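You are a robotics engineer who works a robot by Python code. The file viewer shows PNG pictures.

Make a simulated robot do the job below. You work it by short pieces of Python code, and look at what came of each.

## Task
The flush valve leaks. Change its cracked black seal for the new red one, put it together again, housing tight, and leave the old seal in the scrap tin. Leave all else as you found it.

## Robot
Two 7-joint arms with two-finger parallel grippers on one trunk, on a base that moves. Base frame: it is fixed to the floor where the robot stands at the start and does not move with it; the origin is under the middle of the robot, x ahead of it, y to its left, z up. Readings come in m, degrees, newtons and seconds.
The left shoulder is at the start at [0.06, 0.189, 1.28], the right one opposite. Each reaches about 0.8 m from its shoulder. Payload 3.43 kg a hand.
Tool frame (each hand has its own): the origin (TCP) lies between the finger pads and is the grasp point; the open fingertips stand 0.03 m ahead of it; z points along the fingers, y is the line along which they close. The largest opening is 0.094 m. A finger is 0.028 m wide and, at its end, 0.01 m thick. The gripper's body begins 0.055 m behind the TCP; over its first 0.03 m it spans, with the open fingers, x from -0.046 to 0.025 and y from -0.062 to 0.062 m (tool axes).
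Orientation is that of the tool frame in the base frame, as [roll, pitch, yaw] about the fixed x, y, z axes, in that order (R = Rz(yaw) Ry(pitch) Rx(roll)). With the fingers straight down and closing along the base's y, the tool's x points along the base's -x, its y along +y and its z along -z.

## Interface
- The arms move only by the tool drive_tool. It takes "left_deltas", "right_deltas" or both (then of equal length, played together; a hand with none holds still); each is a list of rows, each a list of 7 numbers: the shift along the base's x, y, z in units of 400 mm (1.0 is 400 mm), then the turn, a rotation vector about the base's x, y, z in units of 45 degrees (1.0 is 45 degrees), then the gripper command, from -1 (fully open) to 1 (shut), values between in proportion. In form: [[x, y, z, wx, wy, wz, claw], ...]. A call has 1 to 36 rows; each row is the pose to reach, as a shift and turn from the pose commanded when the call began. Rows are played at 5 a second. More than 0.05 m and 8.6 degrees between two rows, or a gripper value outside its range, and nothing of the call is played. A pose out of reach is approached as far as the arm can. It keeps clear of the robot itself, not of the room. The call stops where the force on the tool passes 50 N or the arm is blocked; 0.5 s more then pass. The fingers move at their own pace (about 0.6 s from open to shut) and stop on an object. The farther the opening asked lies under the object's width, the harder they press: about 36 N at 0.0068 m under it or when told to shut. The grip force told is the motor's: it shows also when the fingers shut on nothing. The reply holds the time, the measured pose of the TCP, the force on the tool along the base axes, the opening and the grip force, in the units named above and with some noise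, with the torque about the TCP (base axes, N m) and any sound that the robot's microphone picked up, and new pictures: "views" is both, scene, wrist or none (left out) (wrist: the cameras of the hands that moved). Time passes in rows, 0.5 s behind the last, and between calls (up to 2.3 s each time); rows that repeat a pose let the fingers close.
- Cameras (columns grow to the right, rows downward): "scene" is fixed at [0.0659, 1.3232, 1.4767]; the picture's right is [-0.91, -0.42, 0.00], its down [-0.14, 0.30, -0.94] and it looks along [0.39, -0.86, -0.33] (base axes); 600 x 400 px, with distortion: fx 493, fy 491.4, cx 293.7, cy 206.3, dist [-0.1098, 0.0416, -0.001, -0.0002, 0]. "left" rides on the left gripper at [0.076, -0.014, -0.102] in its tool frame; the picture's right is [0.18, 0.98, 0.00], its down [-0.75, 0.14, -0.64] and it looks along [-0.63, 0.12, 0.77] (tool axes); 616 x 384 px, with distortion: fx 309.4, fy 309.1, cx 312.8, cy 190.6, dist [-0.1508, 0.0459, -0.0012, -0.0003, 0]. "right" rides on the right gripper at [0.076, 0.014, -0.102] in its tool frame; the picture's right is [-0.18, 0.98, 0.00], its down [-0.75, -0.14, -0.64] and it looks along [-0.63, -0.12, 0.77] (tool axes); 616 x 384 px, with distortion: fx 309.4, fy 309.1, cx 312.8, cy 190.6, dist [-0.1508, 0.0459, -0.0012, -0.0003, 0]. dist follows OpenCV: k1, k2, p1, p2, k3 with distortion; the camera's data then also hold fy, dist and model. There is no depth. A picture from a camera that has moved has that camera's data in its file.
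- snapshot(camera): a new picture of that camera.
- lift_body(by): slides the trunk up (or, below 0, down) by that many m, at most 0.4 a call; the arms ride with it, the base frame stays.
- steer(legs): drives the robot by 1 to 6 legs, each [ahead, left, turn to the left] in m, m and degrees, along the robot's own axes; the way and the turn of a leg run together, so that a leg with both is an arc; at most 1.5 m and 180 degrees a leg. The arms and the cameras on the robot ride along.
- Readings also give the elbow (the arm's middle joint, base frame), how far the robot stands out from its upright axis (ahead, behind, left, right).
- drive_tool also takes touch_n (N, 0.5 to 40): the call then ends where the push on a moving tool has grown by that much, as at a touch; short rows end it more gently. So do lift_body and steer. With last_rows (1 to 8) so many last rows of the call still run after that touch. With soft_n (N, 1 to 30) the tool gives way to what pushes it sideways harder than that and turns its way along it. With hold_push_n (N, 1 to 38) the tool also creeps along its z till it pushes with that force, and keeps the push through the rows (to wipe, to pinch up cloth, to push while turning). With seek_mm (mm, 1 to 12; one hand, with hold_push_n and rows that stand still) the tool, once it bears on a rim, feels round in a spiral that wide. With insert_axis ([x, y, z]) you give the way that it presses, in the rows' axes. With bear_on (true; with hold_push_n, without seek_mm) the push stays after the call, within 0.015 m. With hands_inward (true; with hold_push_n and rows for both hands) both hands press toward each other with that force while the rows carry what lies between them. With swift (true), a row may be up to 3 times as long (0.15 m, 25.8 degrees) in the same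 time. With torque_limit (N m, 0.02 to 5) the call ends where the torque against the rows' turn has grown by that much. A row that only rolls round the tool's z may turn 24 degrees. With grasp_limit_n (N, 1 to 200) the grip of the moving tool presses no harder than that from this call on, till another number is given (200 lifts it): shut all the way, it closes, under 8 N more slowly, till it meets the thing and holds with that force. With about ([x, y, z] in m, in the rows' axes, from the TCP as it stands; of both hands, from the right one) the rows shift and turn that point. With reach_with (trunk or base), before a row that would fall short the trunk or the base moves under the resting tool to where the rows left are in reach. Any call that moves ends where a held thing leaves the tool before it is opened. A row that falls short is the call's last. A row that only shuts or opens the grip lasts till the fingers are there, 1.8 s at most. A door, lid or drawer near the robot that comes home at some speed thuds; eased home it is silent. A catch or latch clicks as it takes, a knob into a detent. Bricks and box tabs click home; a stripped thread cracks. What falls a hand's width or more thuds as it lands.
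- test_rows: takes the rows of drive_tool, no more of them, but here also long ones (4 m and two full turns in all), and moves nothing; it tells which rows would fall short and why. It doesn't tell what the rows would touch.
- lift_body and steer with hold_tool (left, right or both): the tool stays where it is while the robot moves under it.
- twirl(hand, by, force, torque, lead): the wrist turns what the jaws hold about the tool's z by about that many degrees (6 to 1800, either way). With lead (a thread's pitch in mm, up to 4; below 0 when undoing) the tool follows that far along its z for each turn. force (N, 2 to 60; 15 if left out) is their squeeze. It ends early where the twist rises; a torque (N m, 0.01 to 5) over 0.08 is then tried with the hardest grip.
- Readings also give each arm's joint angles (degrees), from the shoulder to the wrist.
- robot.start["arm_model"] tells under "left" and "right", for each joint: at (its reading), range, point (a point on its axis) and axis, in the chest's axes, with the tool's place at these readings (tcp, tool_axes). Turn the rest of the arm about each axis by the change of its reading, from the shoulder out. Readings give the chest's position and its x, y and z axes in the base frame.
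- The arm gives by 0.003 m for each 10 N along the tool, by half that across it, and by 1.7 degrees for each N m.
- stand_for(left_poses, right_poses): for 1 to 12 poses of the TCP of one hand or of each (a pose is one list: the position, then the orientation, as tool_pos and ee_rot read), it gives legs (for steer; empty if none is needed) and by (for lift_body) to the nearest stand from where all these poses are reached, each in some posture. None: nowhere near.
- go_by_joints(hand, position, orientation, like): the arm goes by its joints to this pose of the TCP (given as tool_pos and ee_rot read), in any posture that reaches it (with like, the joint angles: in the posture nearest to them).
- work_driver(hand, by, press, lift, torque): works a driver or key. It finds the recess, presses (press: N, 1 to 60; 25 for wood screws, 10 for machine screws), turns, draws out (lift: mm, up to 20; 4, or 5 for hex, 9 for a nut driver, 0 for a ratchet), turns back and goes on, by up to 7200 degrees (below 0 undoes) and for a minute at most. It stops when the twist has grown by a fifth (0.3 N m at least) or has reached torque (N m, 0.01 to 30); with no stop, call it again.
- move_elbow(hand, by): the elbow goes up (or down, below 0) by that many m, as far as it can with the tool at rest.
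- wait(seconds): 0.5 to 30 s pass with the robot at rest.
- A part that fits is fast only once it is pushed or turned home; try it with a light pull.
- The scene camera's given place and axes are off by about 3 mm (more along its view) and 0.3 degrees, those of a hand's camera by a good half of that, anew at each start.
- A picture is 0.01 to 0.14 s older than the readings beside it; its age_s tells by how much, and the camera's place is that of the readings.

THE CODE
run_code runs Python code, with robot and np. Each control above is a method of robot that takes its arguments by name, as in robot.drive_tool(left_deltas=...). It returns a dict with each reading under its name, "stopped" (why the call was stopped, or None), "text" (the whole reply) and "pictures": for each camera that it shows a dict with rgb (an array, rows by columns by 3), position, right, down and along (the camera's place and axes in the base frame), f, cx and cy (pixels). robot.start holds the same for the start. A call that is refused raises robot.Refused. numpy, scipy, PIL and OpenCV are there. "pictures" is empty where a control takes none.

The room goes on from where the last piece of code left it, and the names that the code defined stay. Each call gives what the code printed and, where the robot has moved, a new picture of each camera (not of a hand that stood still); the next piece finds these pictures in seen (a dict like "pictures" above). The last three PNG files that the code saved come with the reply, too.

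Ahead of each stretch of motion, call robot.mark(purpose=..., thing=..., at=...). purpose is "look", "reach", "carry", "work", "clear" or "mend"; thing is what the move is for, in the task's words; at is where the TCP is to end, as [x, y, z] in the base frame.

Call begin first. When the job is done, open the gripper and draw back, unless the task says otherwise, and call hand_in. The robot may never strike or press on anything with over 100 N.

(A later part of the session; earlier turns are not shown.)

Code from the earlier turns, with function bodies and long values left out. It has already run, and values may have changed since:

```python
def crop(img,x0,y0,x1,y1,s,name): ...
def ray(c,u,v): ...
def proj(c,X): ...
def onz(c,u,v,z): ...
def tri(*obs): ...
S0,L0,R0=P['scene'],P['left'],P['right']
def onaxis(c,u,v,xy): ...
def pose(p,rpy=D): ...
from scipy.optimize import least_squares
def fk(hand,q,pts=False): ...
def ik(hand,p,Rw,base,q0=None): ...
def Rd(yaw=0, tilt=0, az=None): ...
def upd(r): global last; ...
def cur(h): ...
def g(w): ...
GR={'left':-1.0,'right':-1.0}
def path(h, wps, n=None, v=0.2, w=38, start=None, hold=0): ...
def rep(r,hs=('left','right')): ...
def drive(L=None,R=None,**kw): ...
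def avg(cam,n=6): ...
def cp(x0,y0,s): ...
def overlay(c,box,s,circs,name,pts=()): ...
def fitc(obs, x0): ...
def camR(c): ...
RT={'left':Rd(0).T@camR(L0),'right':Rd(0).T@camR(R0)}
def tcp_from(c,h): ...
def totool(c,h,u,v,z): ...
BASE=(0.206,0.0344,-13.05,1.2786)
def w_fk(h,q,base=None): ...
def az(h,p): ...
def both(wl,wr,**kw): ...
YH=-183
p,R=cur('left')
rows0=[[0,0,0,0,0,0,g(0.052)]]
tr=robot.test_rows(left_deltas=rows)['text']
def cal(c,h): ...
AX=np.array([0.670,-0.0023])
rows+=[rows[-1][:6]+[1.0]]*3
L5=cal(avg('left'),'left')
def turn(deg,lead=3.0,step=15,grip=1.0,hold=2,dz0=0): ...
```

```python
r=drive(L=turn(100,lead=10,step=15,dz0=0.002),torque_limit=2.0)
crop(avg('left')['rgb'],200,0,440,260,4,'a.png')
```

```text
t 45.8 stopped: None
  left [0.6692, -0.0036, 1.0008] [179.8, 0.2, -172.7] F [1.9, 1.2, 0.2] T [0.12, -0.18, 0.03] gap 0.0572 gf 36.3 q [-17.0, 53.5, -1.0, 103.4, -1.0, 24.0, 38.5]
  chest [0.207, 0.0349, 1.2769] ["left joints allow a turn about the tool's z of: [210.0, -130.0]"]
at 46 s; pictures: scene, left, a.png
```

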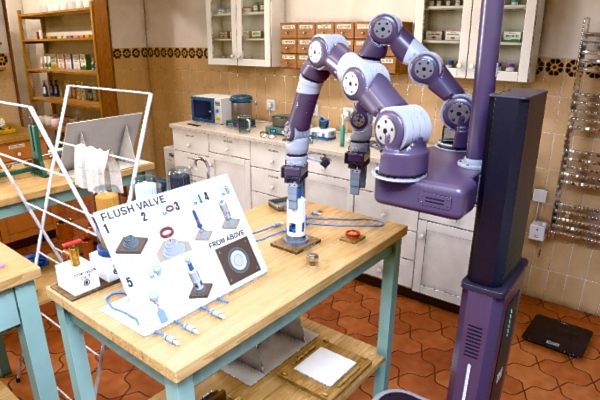

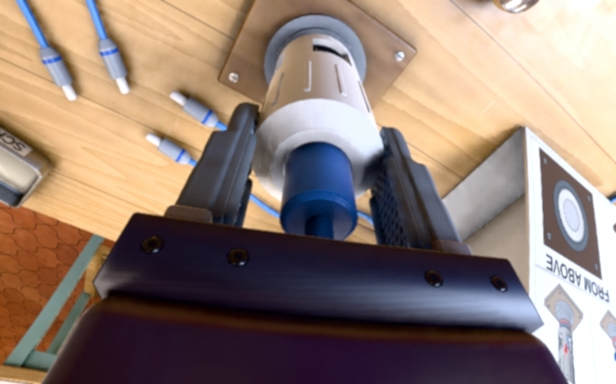

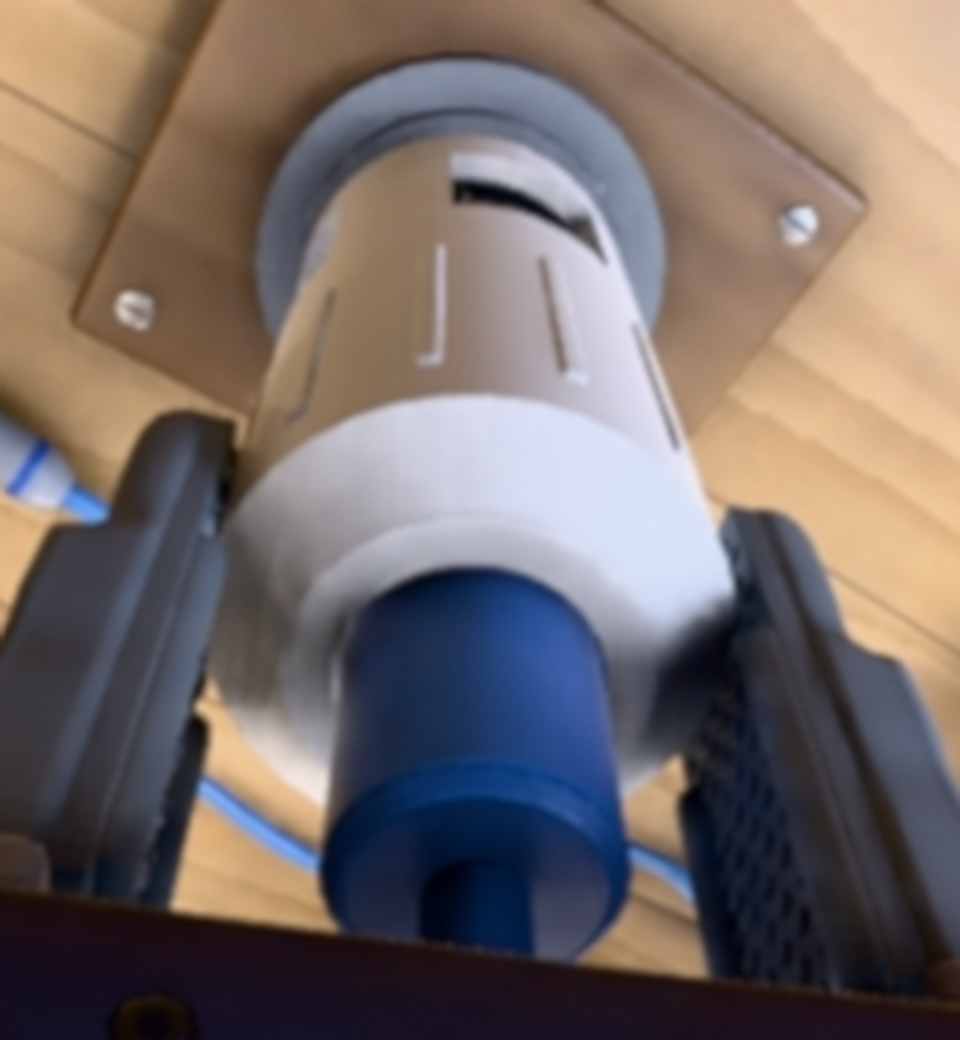

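```python
r=drive(L=turn(120,lead=11,step=15,dz0=0.002),torque_limit=2.0)
crop(avg('left')['rgb'],200,0,440,260,4,'a.png')
crop(avg('scene')['rgb'],265,150,335,270,8,'b.png')
```

```text
t 48.1 stopped: None
  left [0.6687, -0.0034, 1.0072] [179.9, 0.3, -52.7] F [0.3, -0.4, -1.1] T [-0.01, 0.0, -0.01] gap 0.0572 gf 35.8 q [-16.8, 51.3, 1.9, 101.7, -0.1, 25.0, 157.3]
  chest [0.207, 0.0348, 1.2769] ["left joints allow a turn about the tool's z of: [330.0, -10.0]"]
at 48 s; pictures: scene, left, a.png, b.png
```

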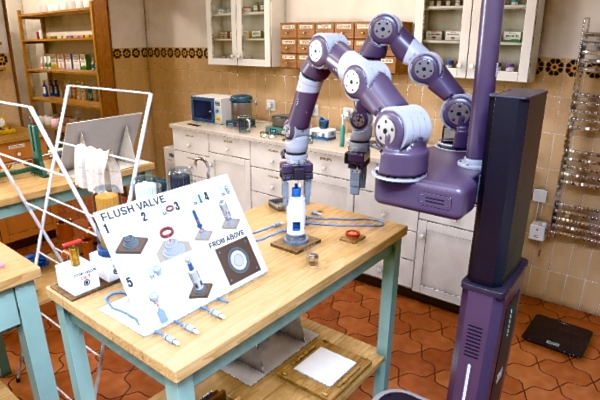

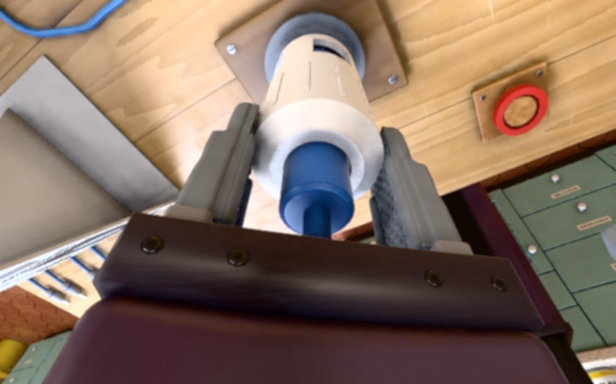

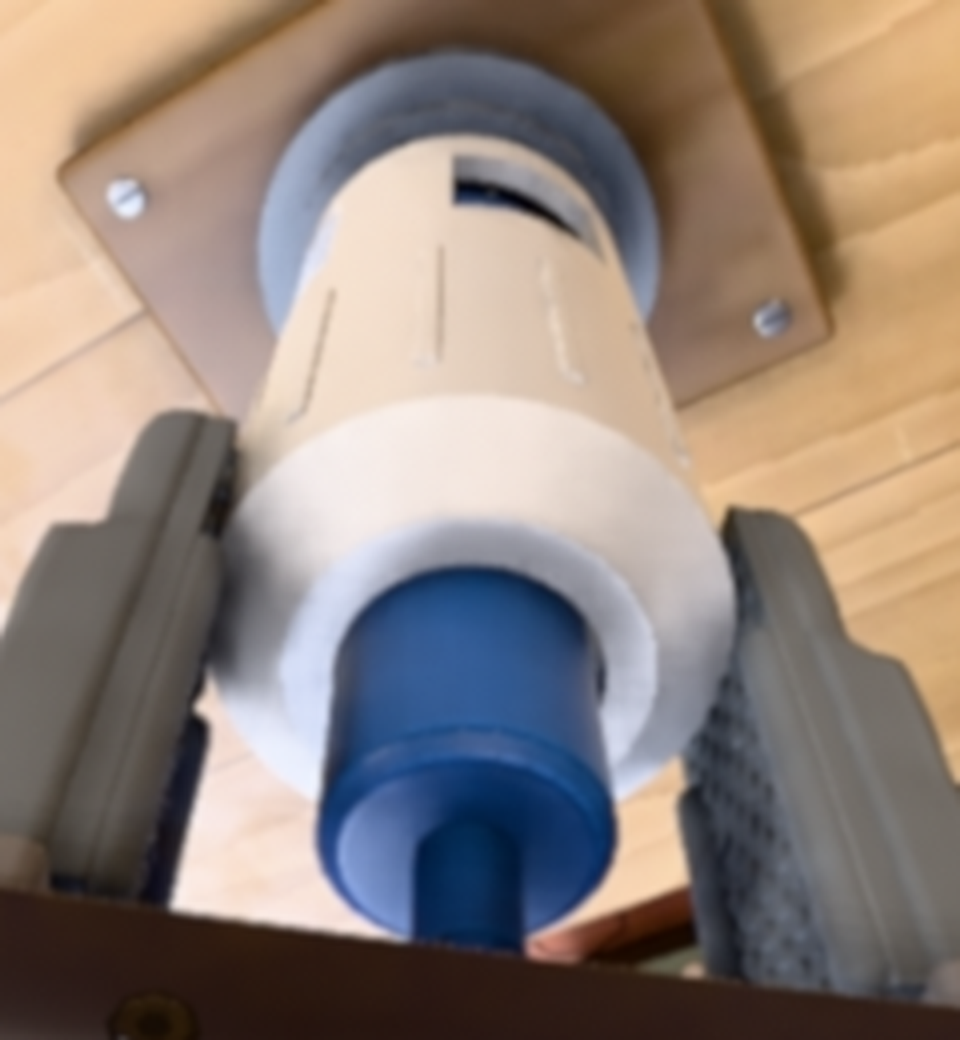

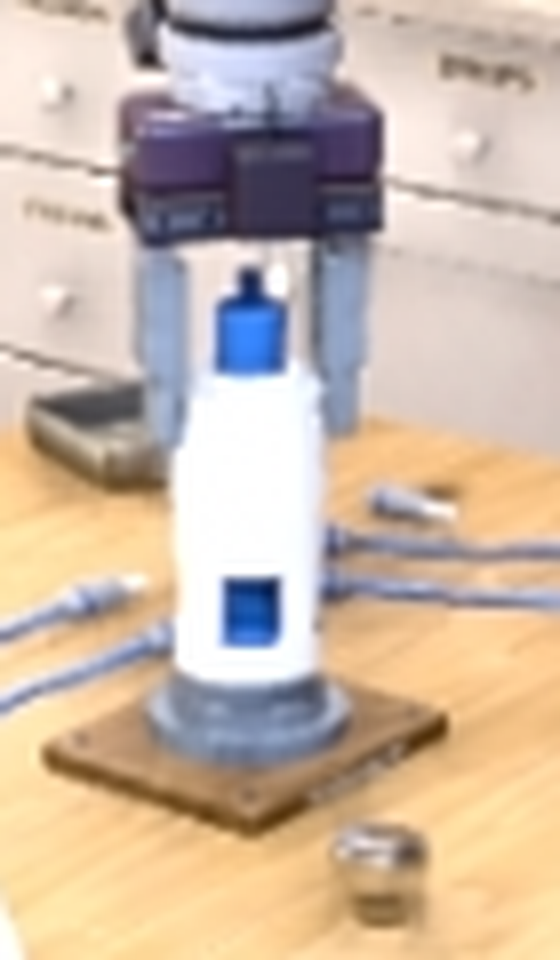

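```python
H1=cur('left')
robot.mark(purpose='carry',thing='flush valve housing',at=[AX[0],AX[1],1.20])
rows=[[0,0,z/0.4,0,0,0,1.0] for z in (0.004,0.009,0.014,0.019)]
r=drive(L=rows,touch_n=6)
crop(avg('scene')['rgb'],265,150,335,270,8,'b.png')
```

```text
t 49.4 stopped: None
  left [0.67, -0.0045, 1.0236] [179.9, 0.3, -52.8] F [-0.3, 0.7, 0.0] T [0.02, 0.01, -0.01] gap 0.0572 gf 35.7 q [-16.8, 49.0, 1.3, 102.5, -0.1, 27.2, 157.3]
  chest [0.2069, 0.0348, 1.2769] ["left joints allow a turn about the tool's z of: [330.0, -10.0]"]
at 49 s; pictures: scene, left, b.png
```

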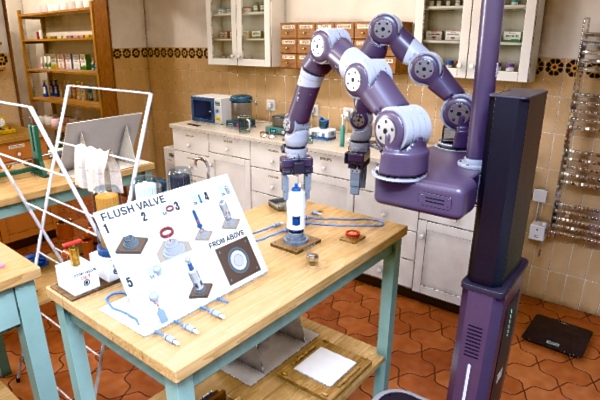

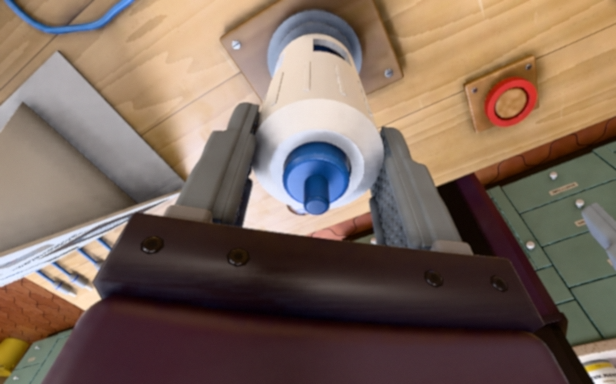

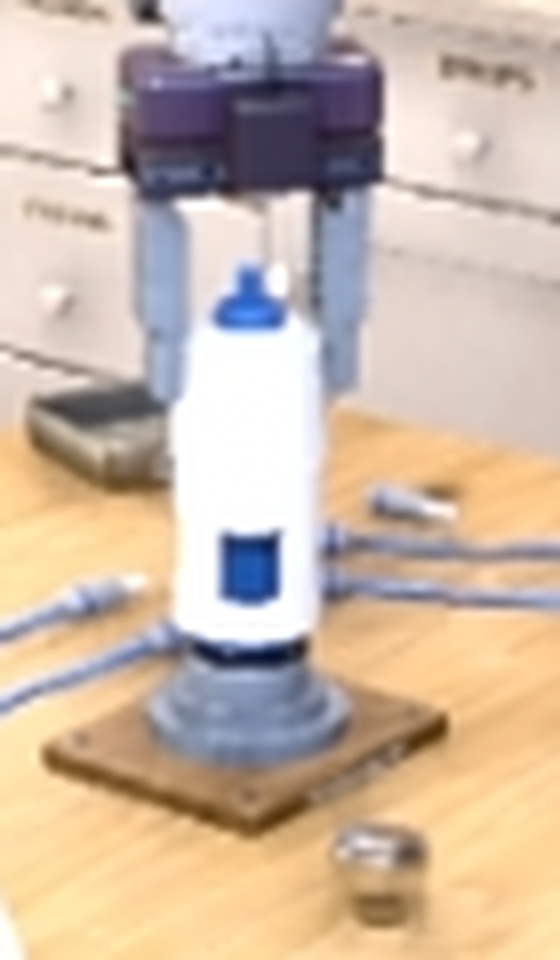

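```python
tocam=np.array([0.0659,1.3232])-AX;tocam/=np.linalg.norm(tocam)
hb=onaxis(S0,265+248/8-.5,150+645/8-.5,AX+0.029*tocam);print('housing bottom',hb,'below TCP',1.0236-hb[2])
HS=np.array([0.585,0.215]);YH2=127.2
dzb=1.0236-hb[2]
zt_=1.045+dzb+0.018
rows=path('left',[([0.6695,-0.003,1.10],Rd(YH2),None),([0.6695,-0.003,zt_-0.012],None,None),([0.662,0.015,zt_+0.004],None,None),([0.62,0.13,zt_-0.02],None,None),([HS[0],HS[1],1.06],None,None),([HS[0],HS[1],0.839+dzb+0.010],None,None)],v=0.13)
tr=robot.test_rows(left_deltas=rows)['text'];print(len(rows),tr)
print((np.array(rows)[:,:3]*.4+cur('left')[0]))
```

```text
housing bottom [0.6565 0.0234 0.901 ] below TCP 0.12258318148086078
23 every row is in reach
[[ 0.6699 -0.0043  1.0288]
 [ 0.6698 -0.0039  1.0442]
 [ 0.6696 -0.0033  1.0687]
 [ 0.6695 -0.003   1.0945]
 [ 0.6695 -0.003   1.1213]
 [ 0.6695 -0.003   1.1487]
 [ 0.6695 -0.003   1.1722]
 [ 0.6624  0.014   1.1895]
 [ 0.6539  0.0361  1.1883]
 [ 0.6449  0.0611  1.1847]
 [ 0.6358  0.0869  1.1792]
 [ 0.627   0.1113  1.1723]
 [ 0.6192  0.1321  1.1647]
 [ 0.611   0.1525  1.1527]
 [ 0.6024  0.1735  1.1352]
 [ 0.5945  0.1925  1.1139]
 [ 0.5884  0.207   1.0907]
 [ 0.5852  0.2145  1.0673]
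 [ 0.585   0.215   1.0442]
 [ 0.585   0.215   1.0192]
 [ 0.585   0.215   0.9938]
 [ 0.585   0.215   0.9772]
 [ 0.585   0.215   0.9716]]
at 49 s; pictures: scene
```

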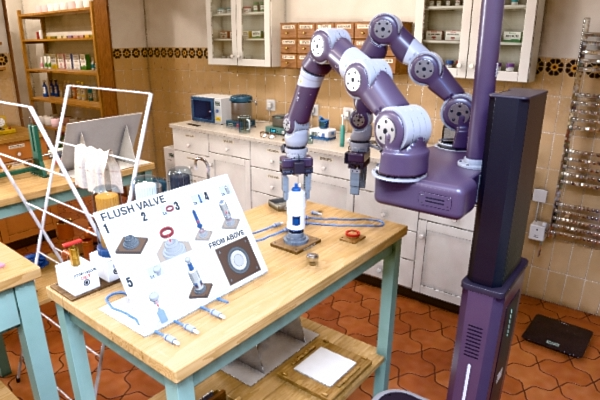

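```python
zt_+=0.008
rows=path('left',[([0.6695,-0.003,1.10],Rd(YH2),None),([0.6695,-0.003,zt_-0.012],None,None),([0.662,0.015,zt_+0.004],None,None),([0.62,0.13,zt_-0.025],None,None),([HS[0],HS[1],1.06],None,None),([HS[0],HS[1],0.839+dzb+0.010],None,None)],v=0.13)
tr=robot.test_rows(left_deltas=rows)['text'];print(len(rows),tr)
robot.mark(purpose='carry',thing='flush valve housing',at=[HS[0],HS[1],0.962])
r=drive(L=rows)
rows=[[0,0,-z/0.4,0,0,0,1.0] for z in (0.003,0.006,0.008,0.010,0.012,0.014,0.016)]
r=drive(L=rows,touch_n=3)
S5=avg('scene')
crop(S5['rgb'],255,165,345,300,7,'b.png')
```

```text
23 every row is in reach
t 54.5 stopped: None
  left [0.5824, 0.2169, 0.9738] [-179.9, 0.0, -52.8] F [-0.1, -0.1, -0.5] T [-0.04, -0.02, 0.01] gap 0.0572 gf 36.0 q [15.4, 30.4, 34.4, 114.8, 4.0, 0.1, 120.8]
  chest [0.2067, 0.0365, 1.2772] ["left joints allow a turn about the tool's z of: [290.0, -210.0]"]
t 56.1 stopped: stopped in row 6 (left hand): the force on the tool changed by as much as was asked; the commanded pose now lies on the row's line, as far along as the tool got
  left [0.5833, 0.2166, 0.9654] [180.0, -0.1, -52.8] F [0.7, 0.6, -0.8] T [-0.01, 0.0, 0.0] gap 0.0572 gf 36.1 q [15.5, 26.8, 43.4, 107.9, 4.1, 1.7, 120.8]
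  chest [0.2065, 0.0365, 1.2771] ["left joints allow a turn about the tool's z of: [290.0, -210.0]", "stopped in row 6 (left hand): the force on the tool changed by as much as was asked; the commanded pose now lies on the row's line, as far along as the tool got"]
at 56 s; pictures: scene, left, b.png
```

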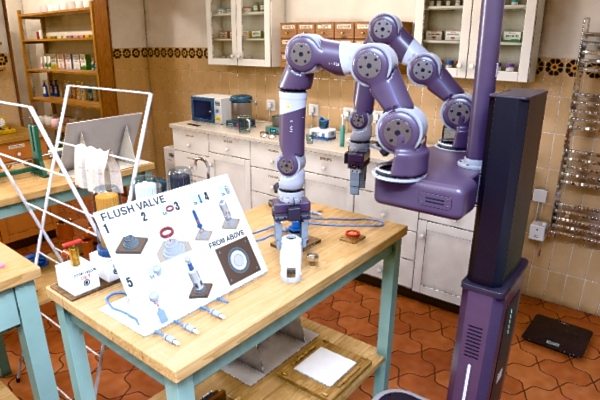

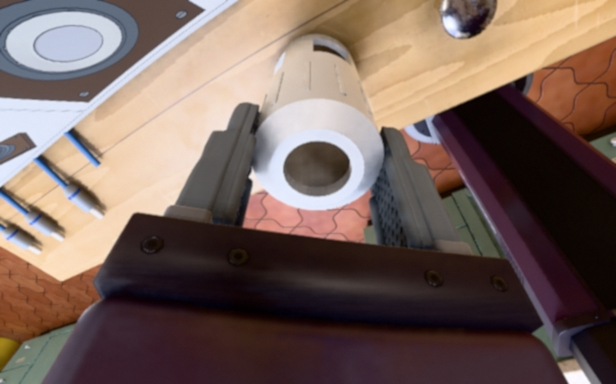

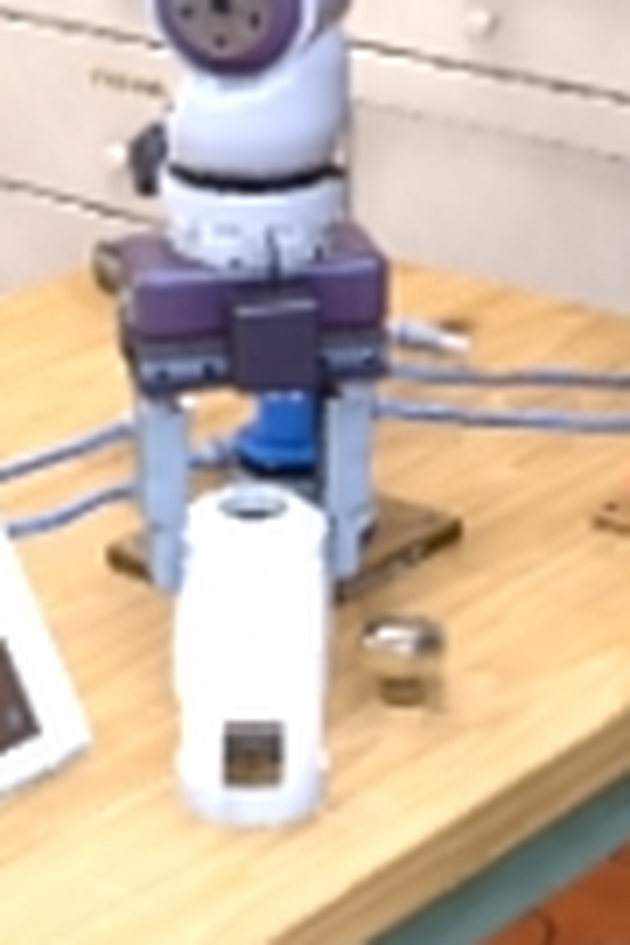

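```python
HSP=cur('left');HSpic=avg('left')
for cz in (1.277,1.22,1.17):
    for tl in (15,25,35,45):
        p=np.array([0.855,-0.317,0.858])-Rd(-13,tl)[:,2]*0.026
        print(cz,tl,ik('right',p,Rd(-13,tl),BASE[:3]+(cz,),q0=np.array([0,90,0,30,0,30,0.])))
    print(' left park',ik('left',[0.655,0.175,1.12],Rd(127),BASE[:3]+(cz,),q0=np.array([0,30,0,100,0,30,130.])))
p,R=cur('left')
rows0=[[0,0,0,0,0,0,g(0.076)]]
GR['left']=g(0.076)
rows=rows0+path('left',[(p+[0,0,0.045],None,None),([0.615,0.14,1.07],None,g(0.065)),([0.655,0.04,1.10],None,None),([AX[0],AX[1],1.092],Rd(YH2),g(0.055))],v=0.17,w=38)
tr=robot.test_rows(left_deltas=rows)['text'];print(len(rows),tr)
if 'every row' in tr:
    robot.mark(purpose='reach',thing='flush valve tube',at=[AX[0],AX[1],1.005])
    r=drive(L=rows)
    L6=cal(avg('left'),'left');S6=avg('scene')
    overlay(L6,(230,0,400,150),6,[(AX[0],AX[1],1.029,0.014),(AX[0],AX[1],0.859,0.0405),(AX[0],AX[1],1.044,0.005)],'a.png');
    crop(S6['rgb'],265,170,335,260,12,'b.png')
```

```text
1.277 15 (array([  1., 109., -12.,  20.,   0.,  44.,  -1.]), 23.3)
1.277 25 (array([  1., 106.,  -7.,  22.,   1.,  35.,  -1.]), 0.0)
1.277 35 (array([ 1., 88., 12., 36.,  3.,  8., -4.]), 0.0)
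1.277 45 (array([  1.,  85.,  18.,  42.,  -4., -10.,   3.]), 0.0)
 left park (array([  8.,  24.,   8., 116.,  -0.,  31., 132.]), 0.0)
1.22 15 (array([  1., 104., -12.,  20.,   0.,  52.,  -1.]), 11.1)
1.22 25 (array([ 1., 85.,  5., 37.,  1., 28., -1.]), 0.0)
1.22 35 (array([ 1., 76., 15., 47.,  4.,  7., -4.]), 0.0)
1.22 45 (array([  1.,  73.,  20.,  54.,  -3., -11.,   3.]), 0.0)
 left park (array([  8.,  19.,   3., 116.,  -0.,  42., 132.]), 0.0)
1.17 15 (array([  1.,  95., -12.,  27.,   0.,  54.,  -1.]), 4.8)
1.17 25 (array([ 1., 76.,  6., 45.,  1., 29., -1.]), 0.0)
1.17 35 (array([ 1., 67., 15., 54.,  3.,  9., -4.]), 0.0)
1.17 45 (array([  1.,  64.,  20.,  60.,  -4., -10.,   3.]), 0.0)
 left park (array([  8.,  19.,  -7., 117.,  -0.,  51., 132.]), 0.0)
11 every row is in reach
t 59.2 stopped: None
  left [0.6709, -0.0049, 1.0913] [-179.9, 0.1, -52.7] F [-0.1, -0.1, 0.2] T [-0.03, -0.03, -0.01] gap 0.0549 gf 0.0 q [-16.9, 29.4, 21.6, 90.4, -0.2, 38.4, 157.6]
  chest [0.2075, 0.0353, 1.2766] ["left joints allow a turn about the tool's z of: [330.0, -10.0]"]
at 59 s; pictures: scene, left, a.png, b.png
```

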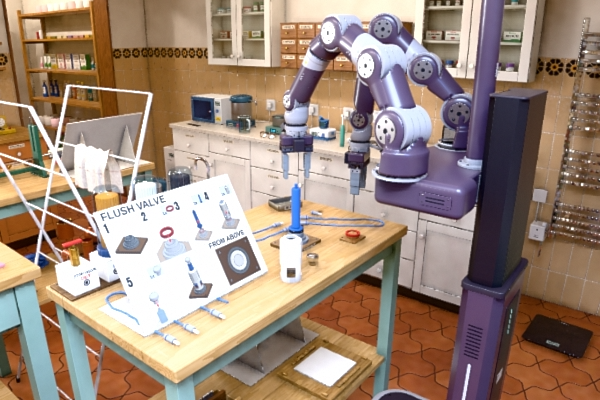

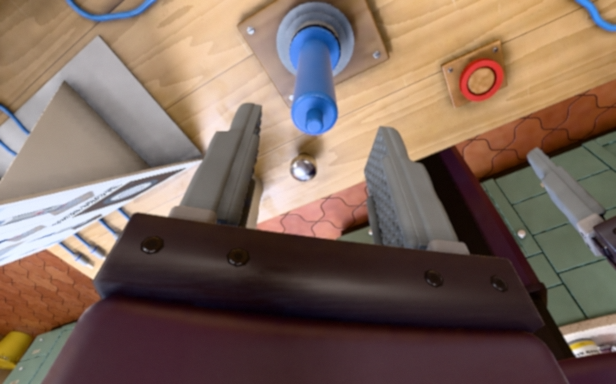

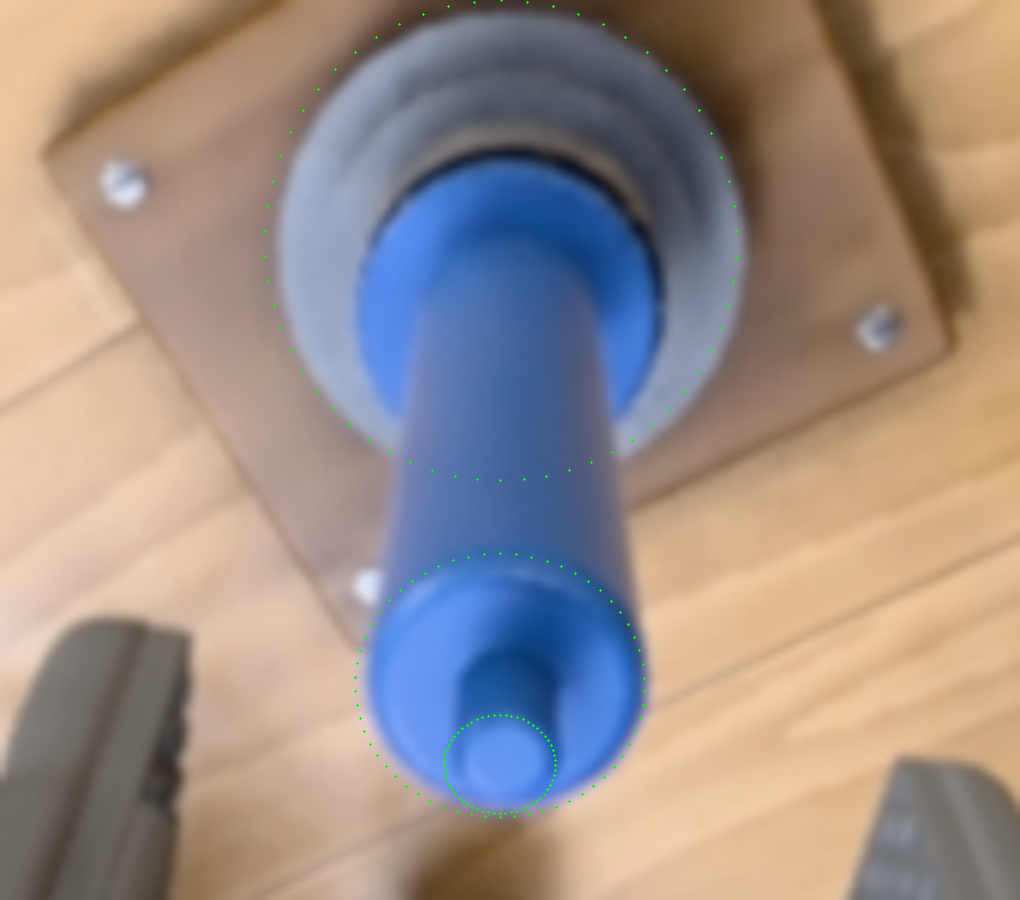

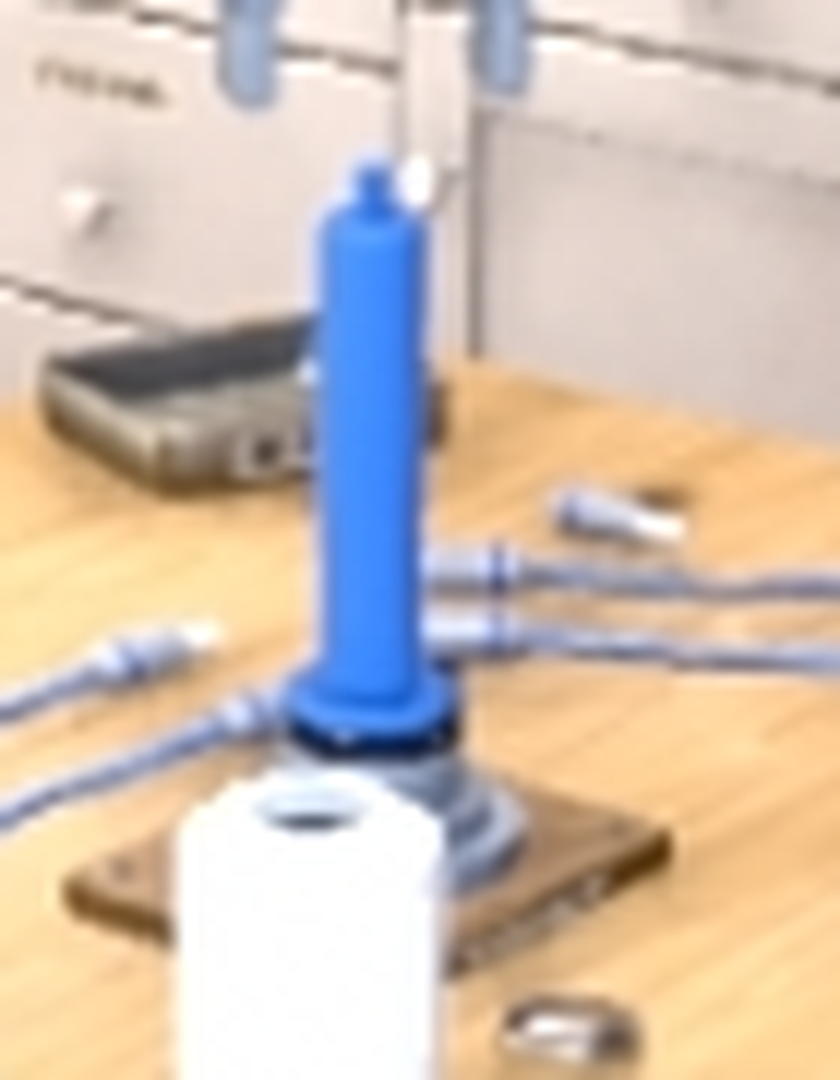

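```python
AX=np.array([0.6695,-0.0027])
rows=path('left',[([AX[0],AX[1],1.005],Rd(YH2),g(0.046))],v=0.1)
rows+=[rows[-1][:6]+[1.0]]*3
r=drive(L=rows)
PL0=cur('left');PL0pic=cal(avg('left'),'left')
crop(PL0pic['rgb'],200,0,440,260,4,'a.png')
robot.mark(purpose='carry',thing='flush valve tube',at=[0.655,0.175,1.12])
rows=path('left',[(PL0[0]+[0,0,0.055],None,None)],v=0.06)
r=drive(L=rows)
PL1=cur('left');PL1pic=cal(avg('left'),'left')
crop(PL1pic['rgb'],200,0,440,260,4,'b.png')
S7=avg('scene');crop(S7['rgb'],265,170,335,260,12,'c.png')
```

```text
t 61.4 stopped: None
  left [0.6694, -0.001, 1.0039] [179.9, -0.3, -52.8] F [0.5, 0.2, -0.4] T [-0.01, -0.01, -0.04] gap 0.0268 gf 35.8 q [-16.4, 39.2, 26.3, 86.9, 0.3, 27.4, 156.6]
  chest [0.2076, 0.0353, 1.2766] ["left joints allow a turn about the tool's z of: [330.0, -10.0]"]
t 62.9 stopped: None
  left [0.6705, -0.0012, 1.0603] [179.9, -0.3, -52.8] F [0.2, 0.4, -0.3] T [-0.01, 0.0, 0.0] gap 0.0268 gf 35.7 q [-16.4, 32.4, 23.9, 89.8, 0.2, 33.8, 156.7]
  chest [0.2075, 0.0353, 1.2766] ["left joints allow a turn about the tool's z of: [330.0, -10.0]"]
at 63 s; pictures: scene, left, a.png, b.png, c.png
```

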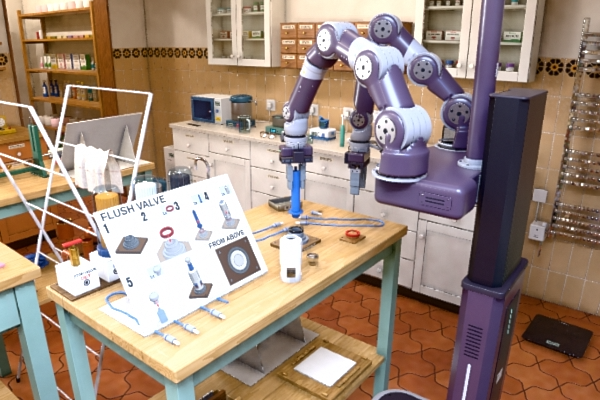

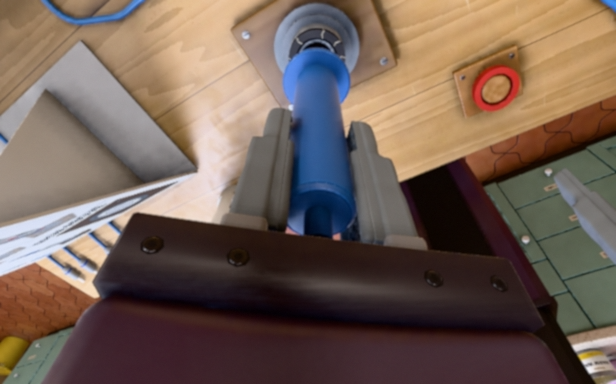

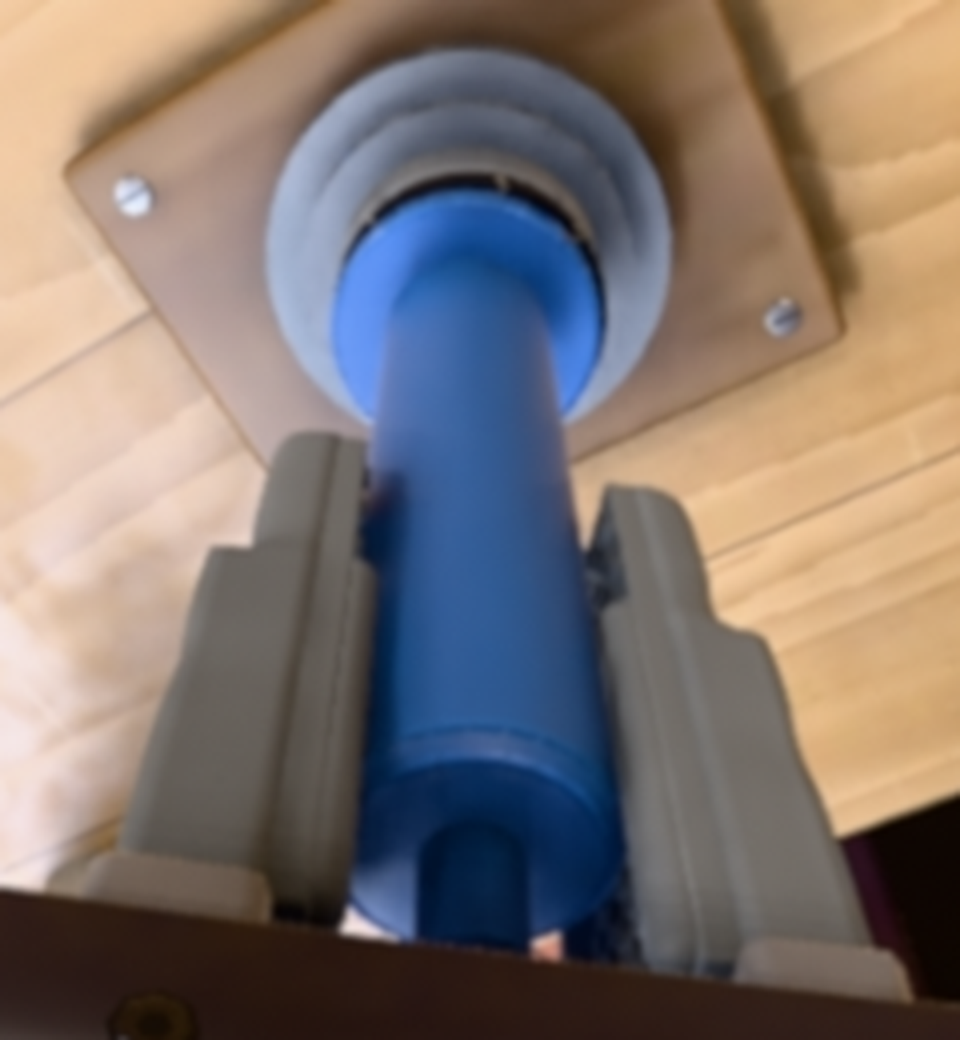

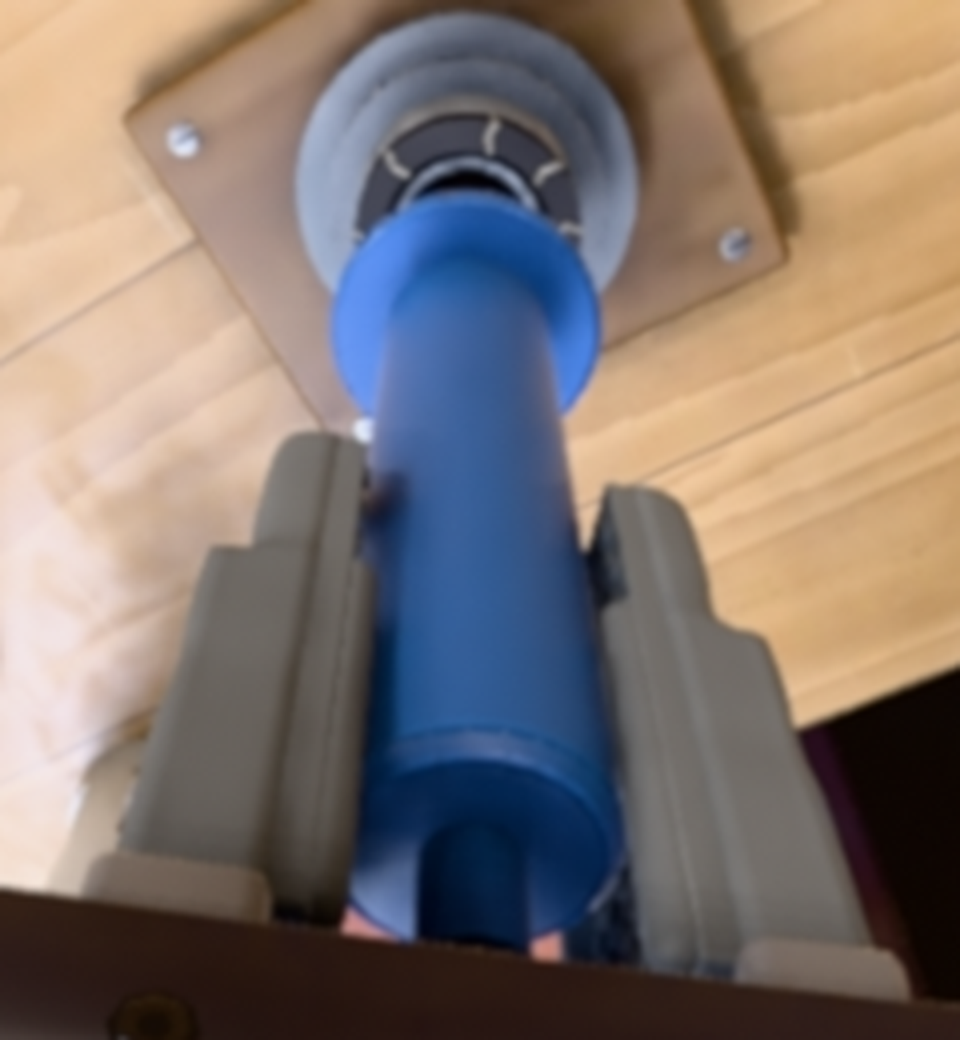

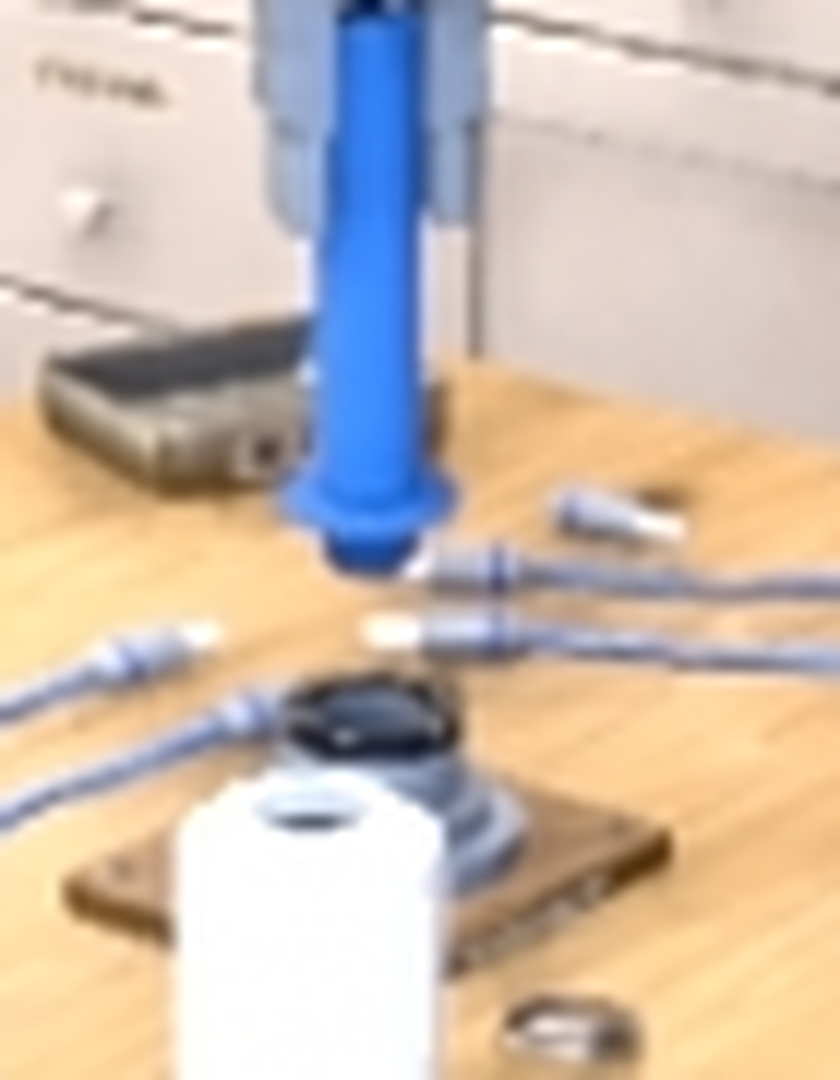

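```python
YS=19.7
rowsL,rowsR=both([([0.665,0.09,1.10],None,None),([0.655,0.19,1.12],None,None)],
                 [([0.60,-0.07,1.015],Rd(12),None),([AX[0],AX[1],0.965],Rd(YS),g(0.068))],v=0.13)
tr=robot.test_rows(left_deltas=rowsL,right_deltas=rowsR)['text'];print(len(rowsL),tr)
if 'every row' in tr:
    robot.mark(purpose='reach',thing='cracked black seal',at=[AX[0],AX[1],0.915])
    r=drive(L=rowsL,R=rowsR)
    R5=avg('right');S8=avg('scene')
    overlay(R5,(230,0,400,170),6,[(AX[0],AX[1],0.893,0.023),(AX[0],AX[1],0.859,0.0405)],'a.png');
    crop(S8['rgb'],265,190,335,260,12,'b.png')
```

```text
10 every row is in reach
t 66.1 stopped: None
  left [0.6537, 0.1901, 1.1208] [179.9, -0.3, -52.8] F [0.2, 0.7, 0.0] T [0.01, -0.02, -0.01] gap 0.0268 gf 35.7 q [10.7, 13.8, 25.8, 106.4, 0.4, 33.8, 129.5]
  right [0.6679, -0.0037, 0.9655] [-179.9, -0.2, -160.4] F [0.5, 0.3, -0.6] T [-0.02, -0.03, -0.01] gap 0.0687 gf 0.0 q [-32.7, 71.5, -13.9, 90.9, -0.1, 31.6, 0.1]
  chest [0.2082, 0.0363, 1.2764] ["left joints allow a turn about the tool's z of: [300.0, -40.0]", "right joints allow a turn about the tool's z of: [170.0, -170.0]"]
at 66 s; pictures: scene, right, left, a.png, b.png
```

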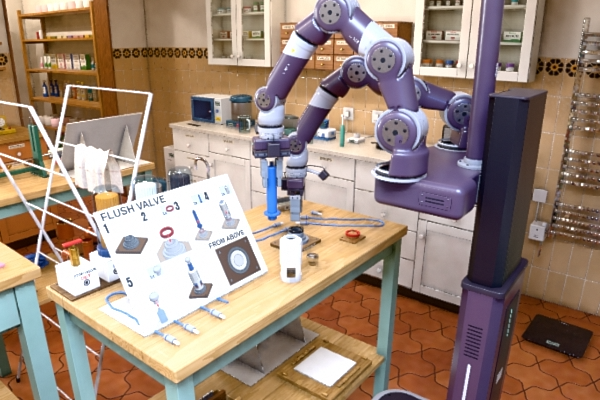

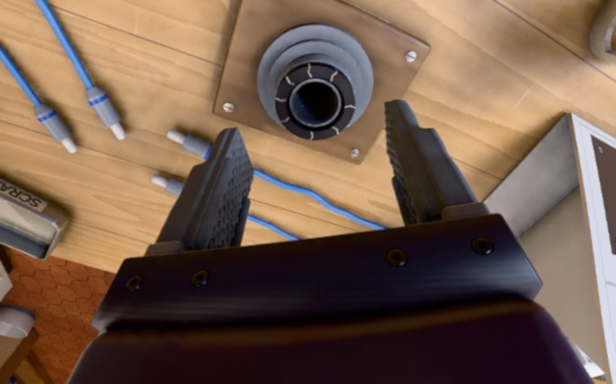

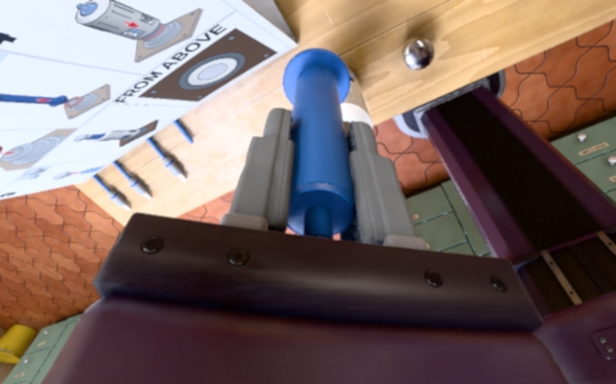

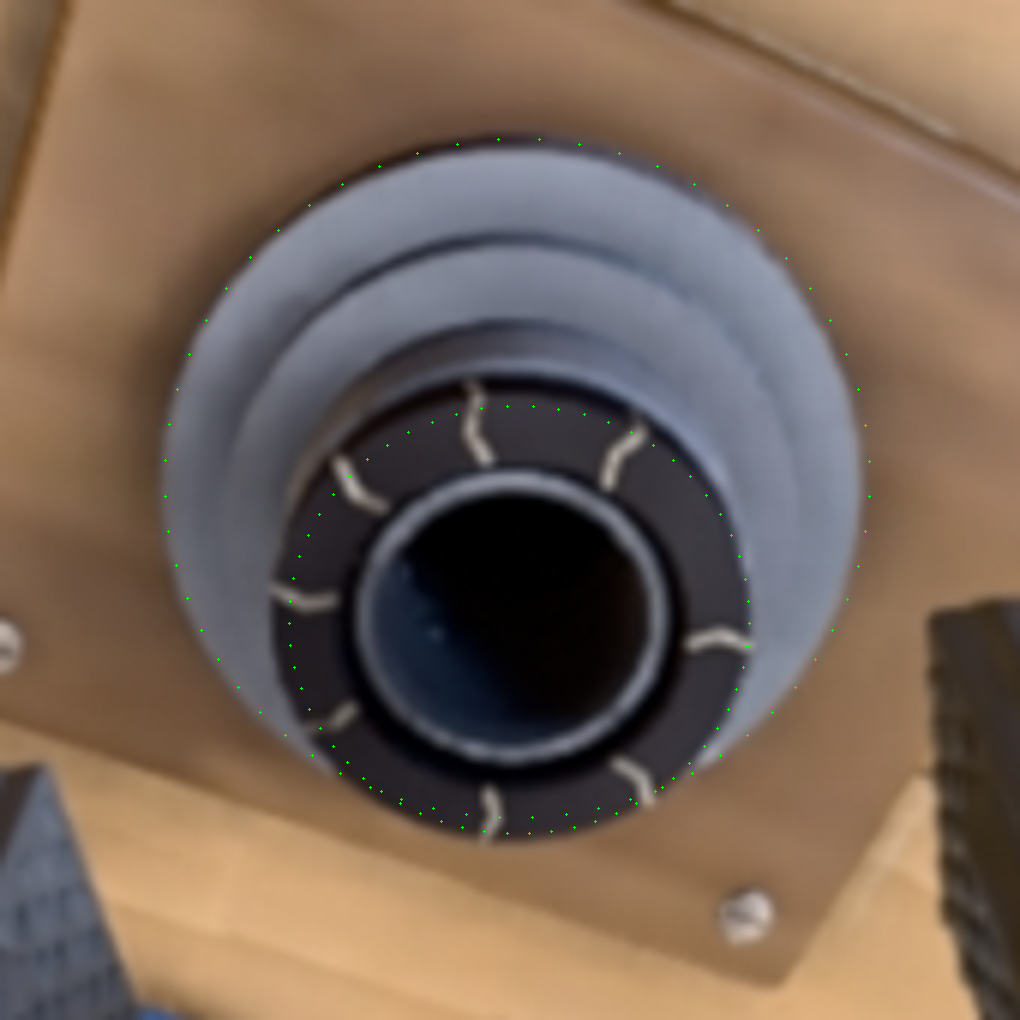

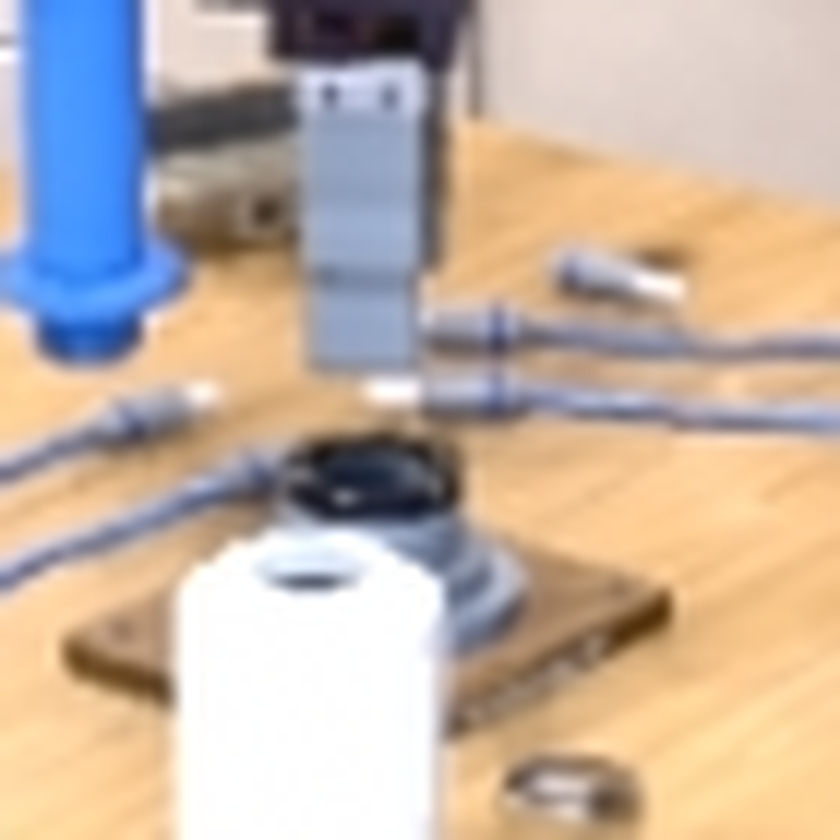

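```python
a=cp(230,0,6);b=cp(200,0,4);s=cp(265,190,12)
for pa,pb in [((335,600),(492,152)),((388,508),(540,182)),((357,706),(408,177)),((273,592),(496,119)),((338,458),(560,163))]:
    print(tri((R5,*a(*pa)),(PL1pic,*b(*pb))))
def arc(c,f,pts,z): 
    X=np.array([onz(c,*f(*p),z)[:2] for p in pts]);s_=least_squares(lambda q:np.linalg.norm(X-q[:2],axis=1)-q[2],[*X.mean(0),0.02]);return s_.x,np.abs(s_.fun).max().round(4)
collar=[(356,615),(400,515),(515,470),(625,515),(670,615),(625,722),(510,765),(400,722)]
sealo=[(272,620),(752,620),(510,842),(340,778),(680,778),(345,462),(510,392),(680,462)]
sealb=[(510,374),(400,402),(620,402),(330,458),(700,470)]
neck=[(510,358),(400,388),(620,385),(700,440),(330,440)]
neckb=[(510,320),(400,350),(620,350),(320,430),(700,425)]
base=[(162,480),(862,480),(510,145),(270,240),(755,240),(240,700),(790,700)]
for z in (0.887,0.89,0.893,0.896): print(z,'collar',arc(R5,a,collar,z),'seal',arc(R5,a,sealo,z))
for z in (0.858,0.861): print(z,'base',arc(R5,a,base,z))
for z in (0.882,0.885,0.888): print(z,'sealbot',arc(R5,a,sealb,z),'neck',arc(R5,a,neck,z))
print('neckb',arc(R5,a,neckb,0.8685))
print('scene far top',onaxis(S8,*s(370,432),AX-0.024*tocam),'near bottom',onaxis(S8,*s(370,520),AX+0.024*tocam),'finger tip',onaxis(S8,*s(362,372),np.array([0.6679,-0.0037])+0.043*np.array([-0.335,0.942])))
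overlay(S8,(280,215,312,245),24,[(AX[0],AX[1],0.893,0.024),(AX[0],AX[1],0.885,0.024)],'a.png');
```

```text
(array([ 0.6759, -0.0184,  0.8787]), [0.0035, 0.0035])
(array([ 0.6645, -0.0179,  0.8769]), [0.0005, 0.0005])
(array([ 0.6844, -0.0091,  0.8904]), [0.0093, 0.0093])
(array([ 0.679 , -0.0242,  0.8728]), [0.0048, 0.0048])
(array([ 0.6628, -0.0235,  0.8689]), [0.0001, 0.0001])
0.887 collar (array([ 0.6712, -0.0031,  0.0163]), np.float64(0.0001)) seal (array([ 0.6723, -0.003 ,  0.0248]), np.float64(0.0004))
0.89 collar (array([ 0.6699, -0.0033,  0.016 ]), np.float64(0.0001)) seal (array([ 0.671 , -0.0032,  0.0244]), np.float64(0.0004))
0.893 collar (array([ 0.6686, -0.0035,  0.0157]), np.float64(0.0001)) seal (array([ 0.6697, -0.0035,  0.024 ]), np.float64(0.0004))
0.896 collar (array([ 0.6673, -0.0037,  0.0155]), np.float64(0.0001)) seal (array([ 0.6684, -0.0037,  0.0236]), np.float64(0.0004))
0.858 base (array([ 0.6708, -0.003 ,  0.0408]), np.float64(0.0004))
0.861 base (array([ 0.6697, -0.0032,  0.0402]), np.float64(0.0004))
0.882 sealbot (array([ 0.6709, -0.0034,  0.0239]), np.float64(0.0001)) neck (array([ 0.6709, -0.003 ,  0.0254]), np.float64(0.0002))
0.885 sealbot (array([ 0.6696, -0.0036,  0.0235]), np.float64(0.0001)) neck (array([ 0.6696, -0.0032,  0.025 ]), np.float64(0.0002))
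0.888 sealbot (array([ 0.6683, -0.0038,  0.0231]), np.float64(0.0001)) neck (array([ 0.6684, -0.0034,  0.0246]), np.float64(0.0002))
neckb (array([ 0.6694, -0.0035,  0.024 ]), np.float64(0.0001))
scene far top [ 0.679  -0.0247  0.8957] near bottom [0.6591 0.0189 0.8897] finger tip [0.6533 0.0367 0.9384]
at 66 s; pictures: a.png
```

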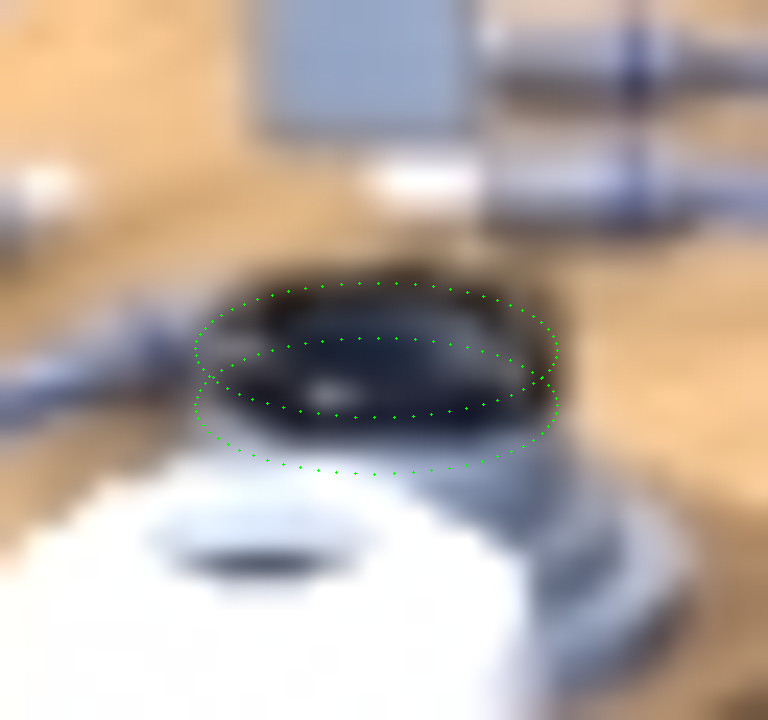

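```python
AXR=np.array([0.6697,-0.0034])
rows=path('right',[([AXR[0],AXR[1],0.918],Rd(YS),g(0.062))],v=0.06,hold=1)
r=drive(R=rows)
R6=avg('right');S9=avg('scene')
overlay(R6,(230,30,400,200),6,[(AXR[0],AXR[1],0.893,0.024),(AXR[0],AXR[1],0.891,0.016),(AXR[0],AXR[1],0.861,0.0402)],'a.png');
crop(S9['rgb'],280,215,312,245,24,'b.png')
```

```text
t 67.9 stopped: None
  right [0.6716, -0.0028, 0.9172] [180.0, 0.3, -159.8] F [0.2, 1.0, 0.1] T [0.01, 0.0, -0.03] gap 0.0615 gf 0.1 q [-32.6, 78.0, -12.2, 85.6, -0.1, 28.2, -0.6]
  chest [0.2083, 0.0364, 1.2764] ["right joints allow a turn about the tool's z of: [170.0, -170.0]"]
at 68 s; pictures: scene, right, a.png, b.png
```

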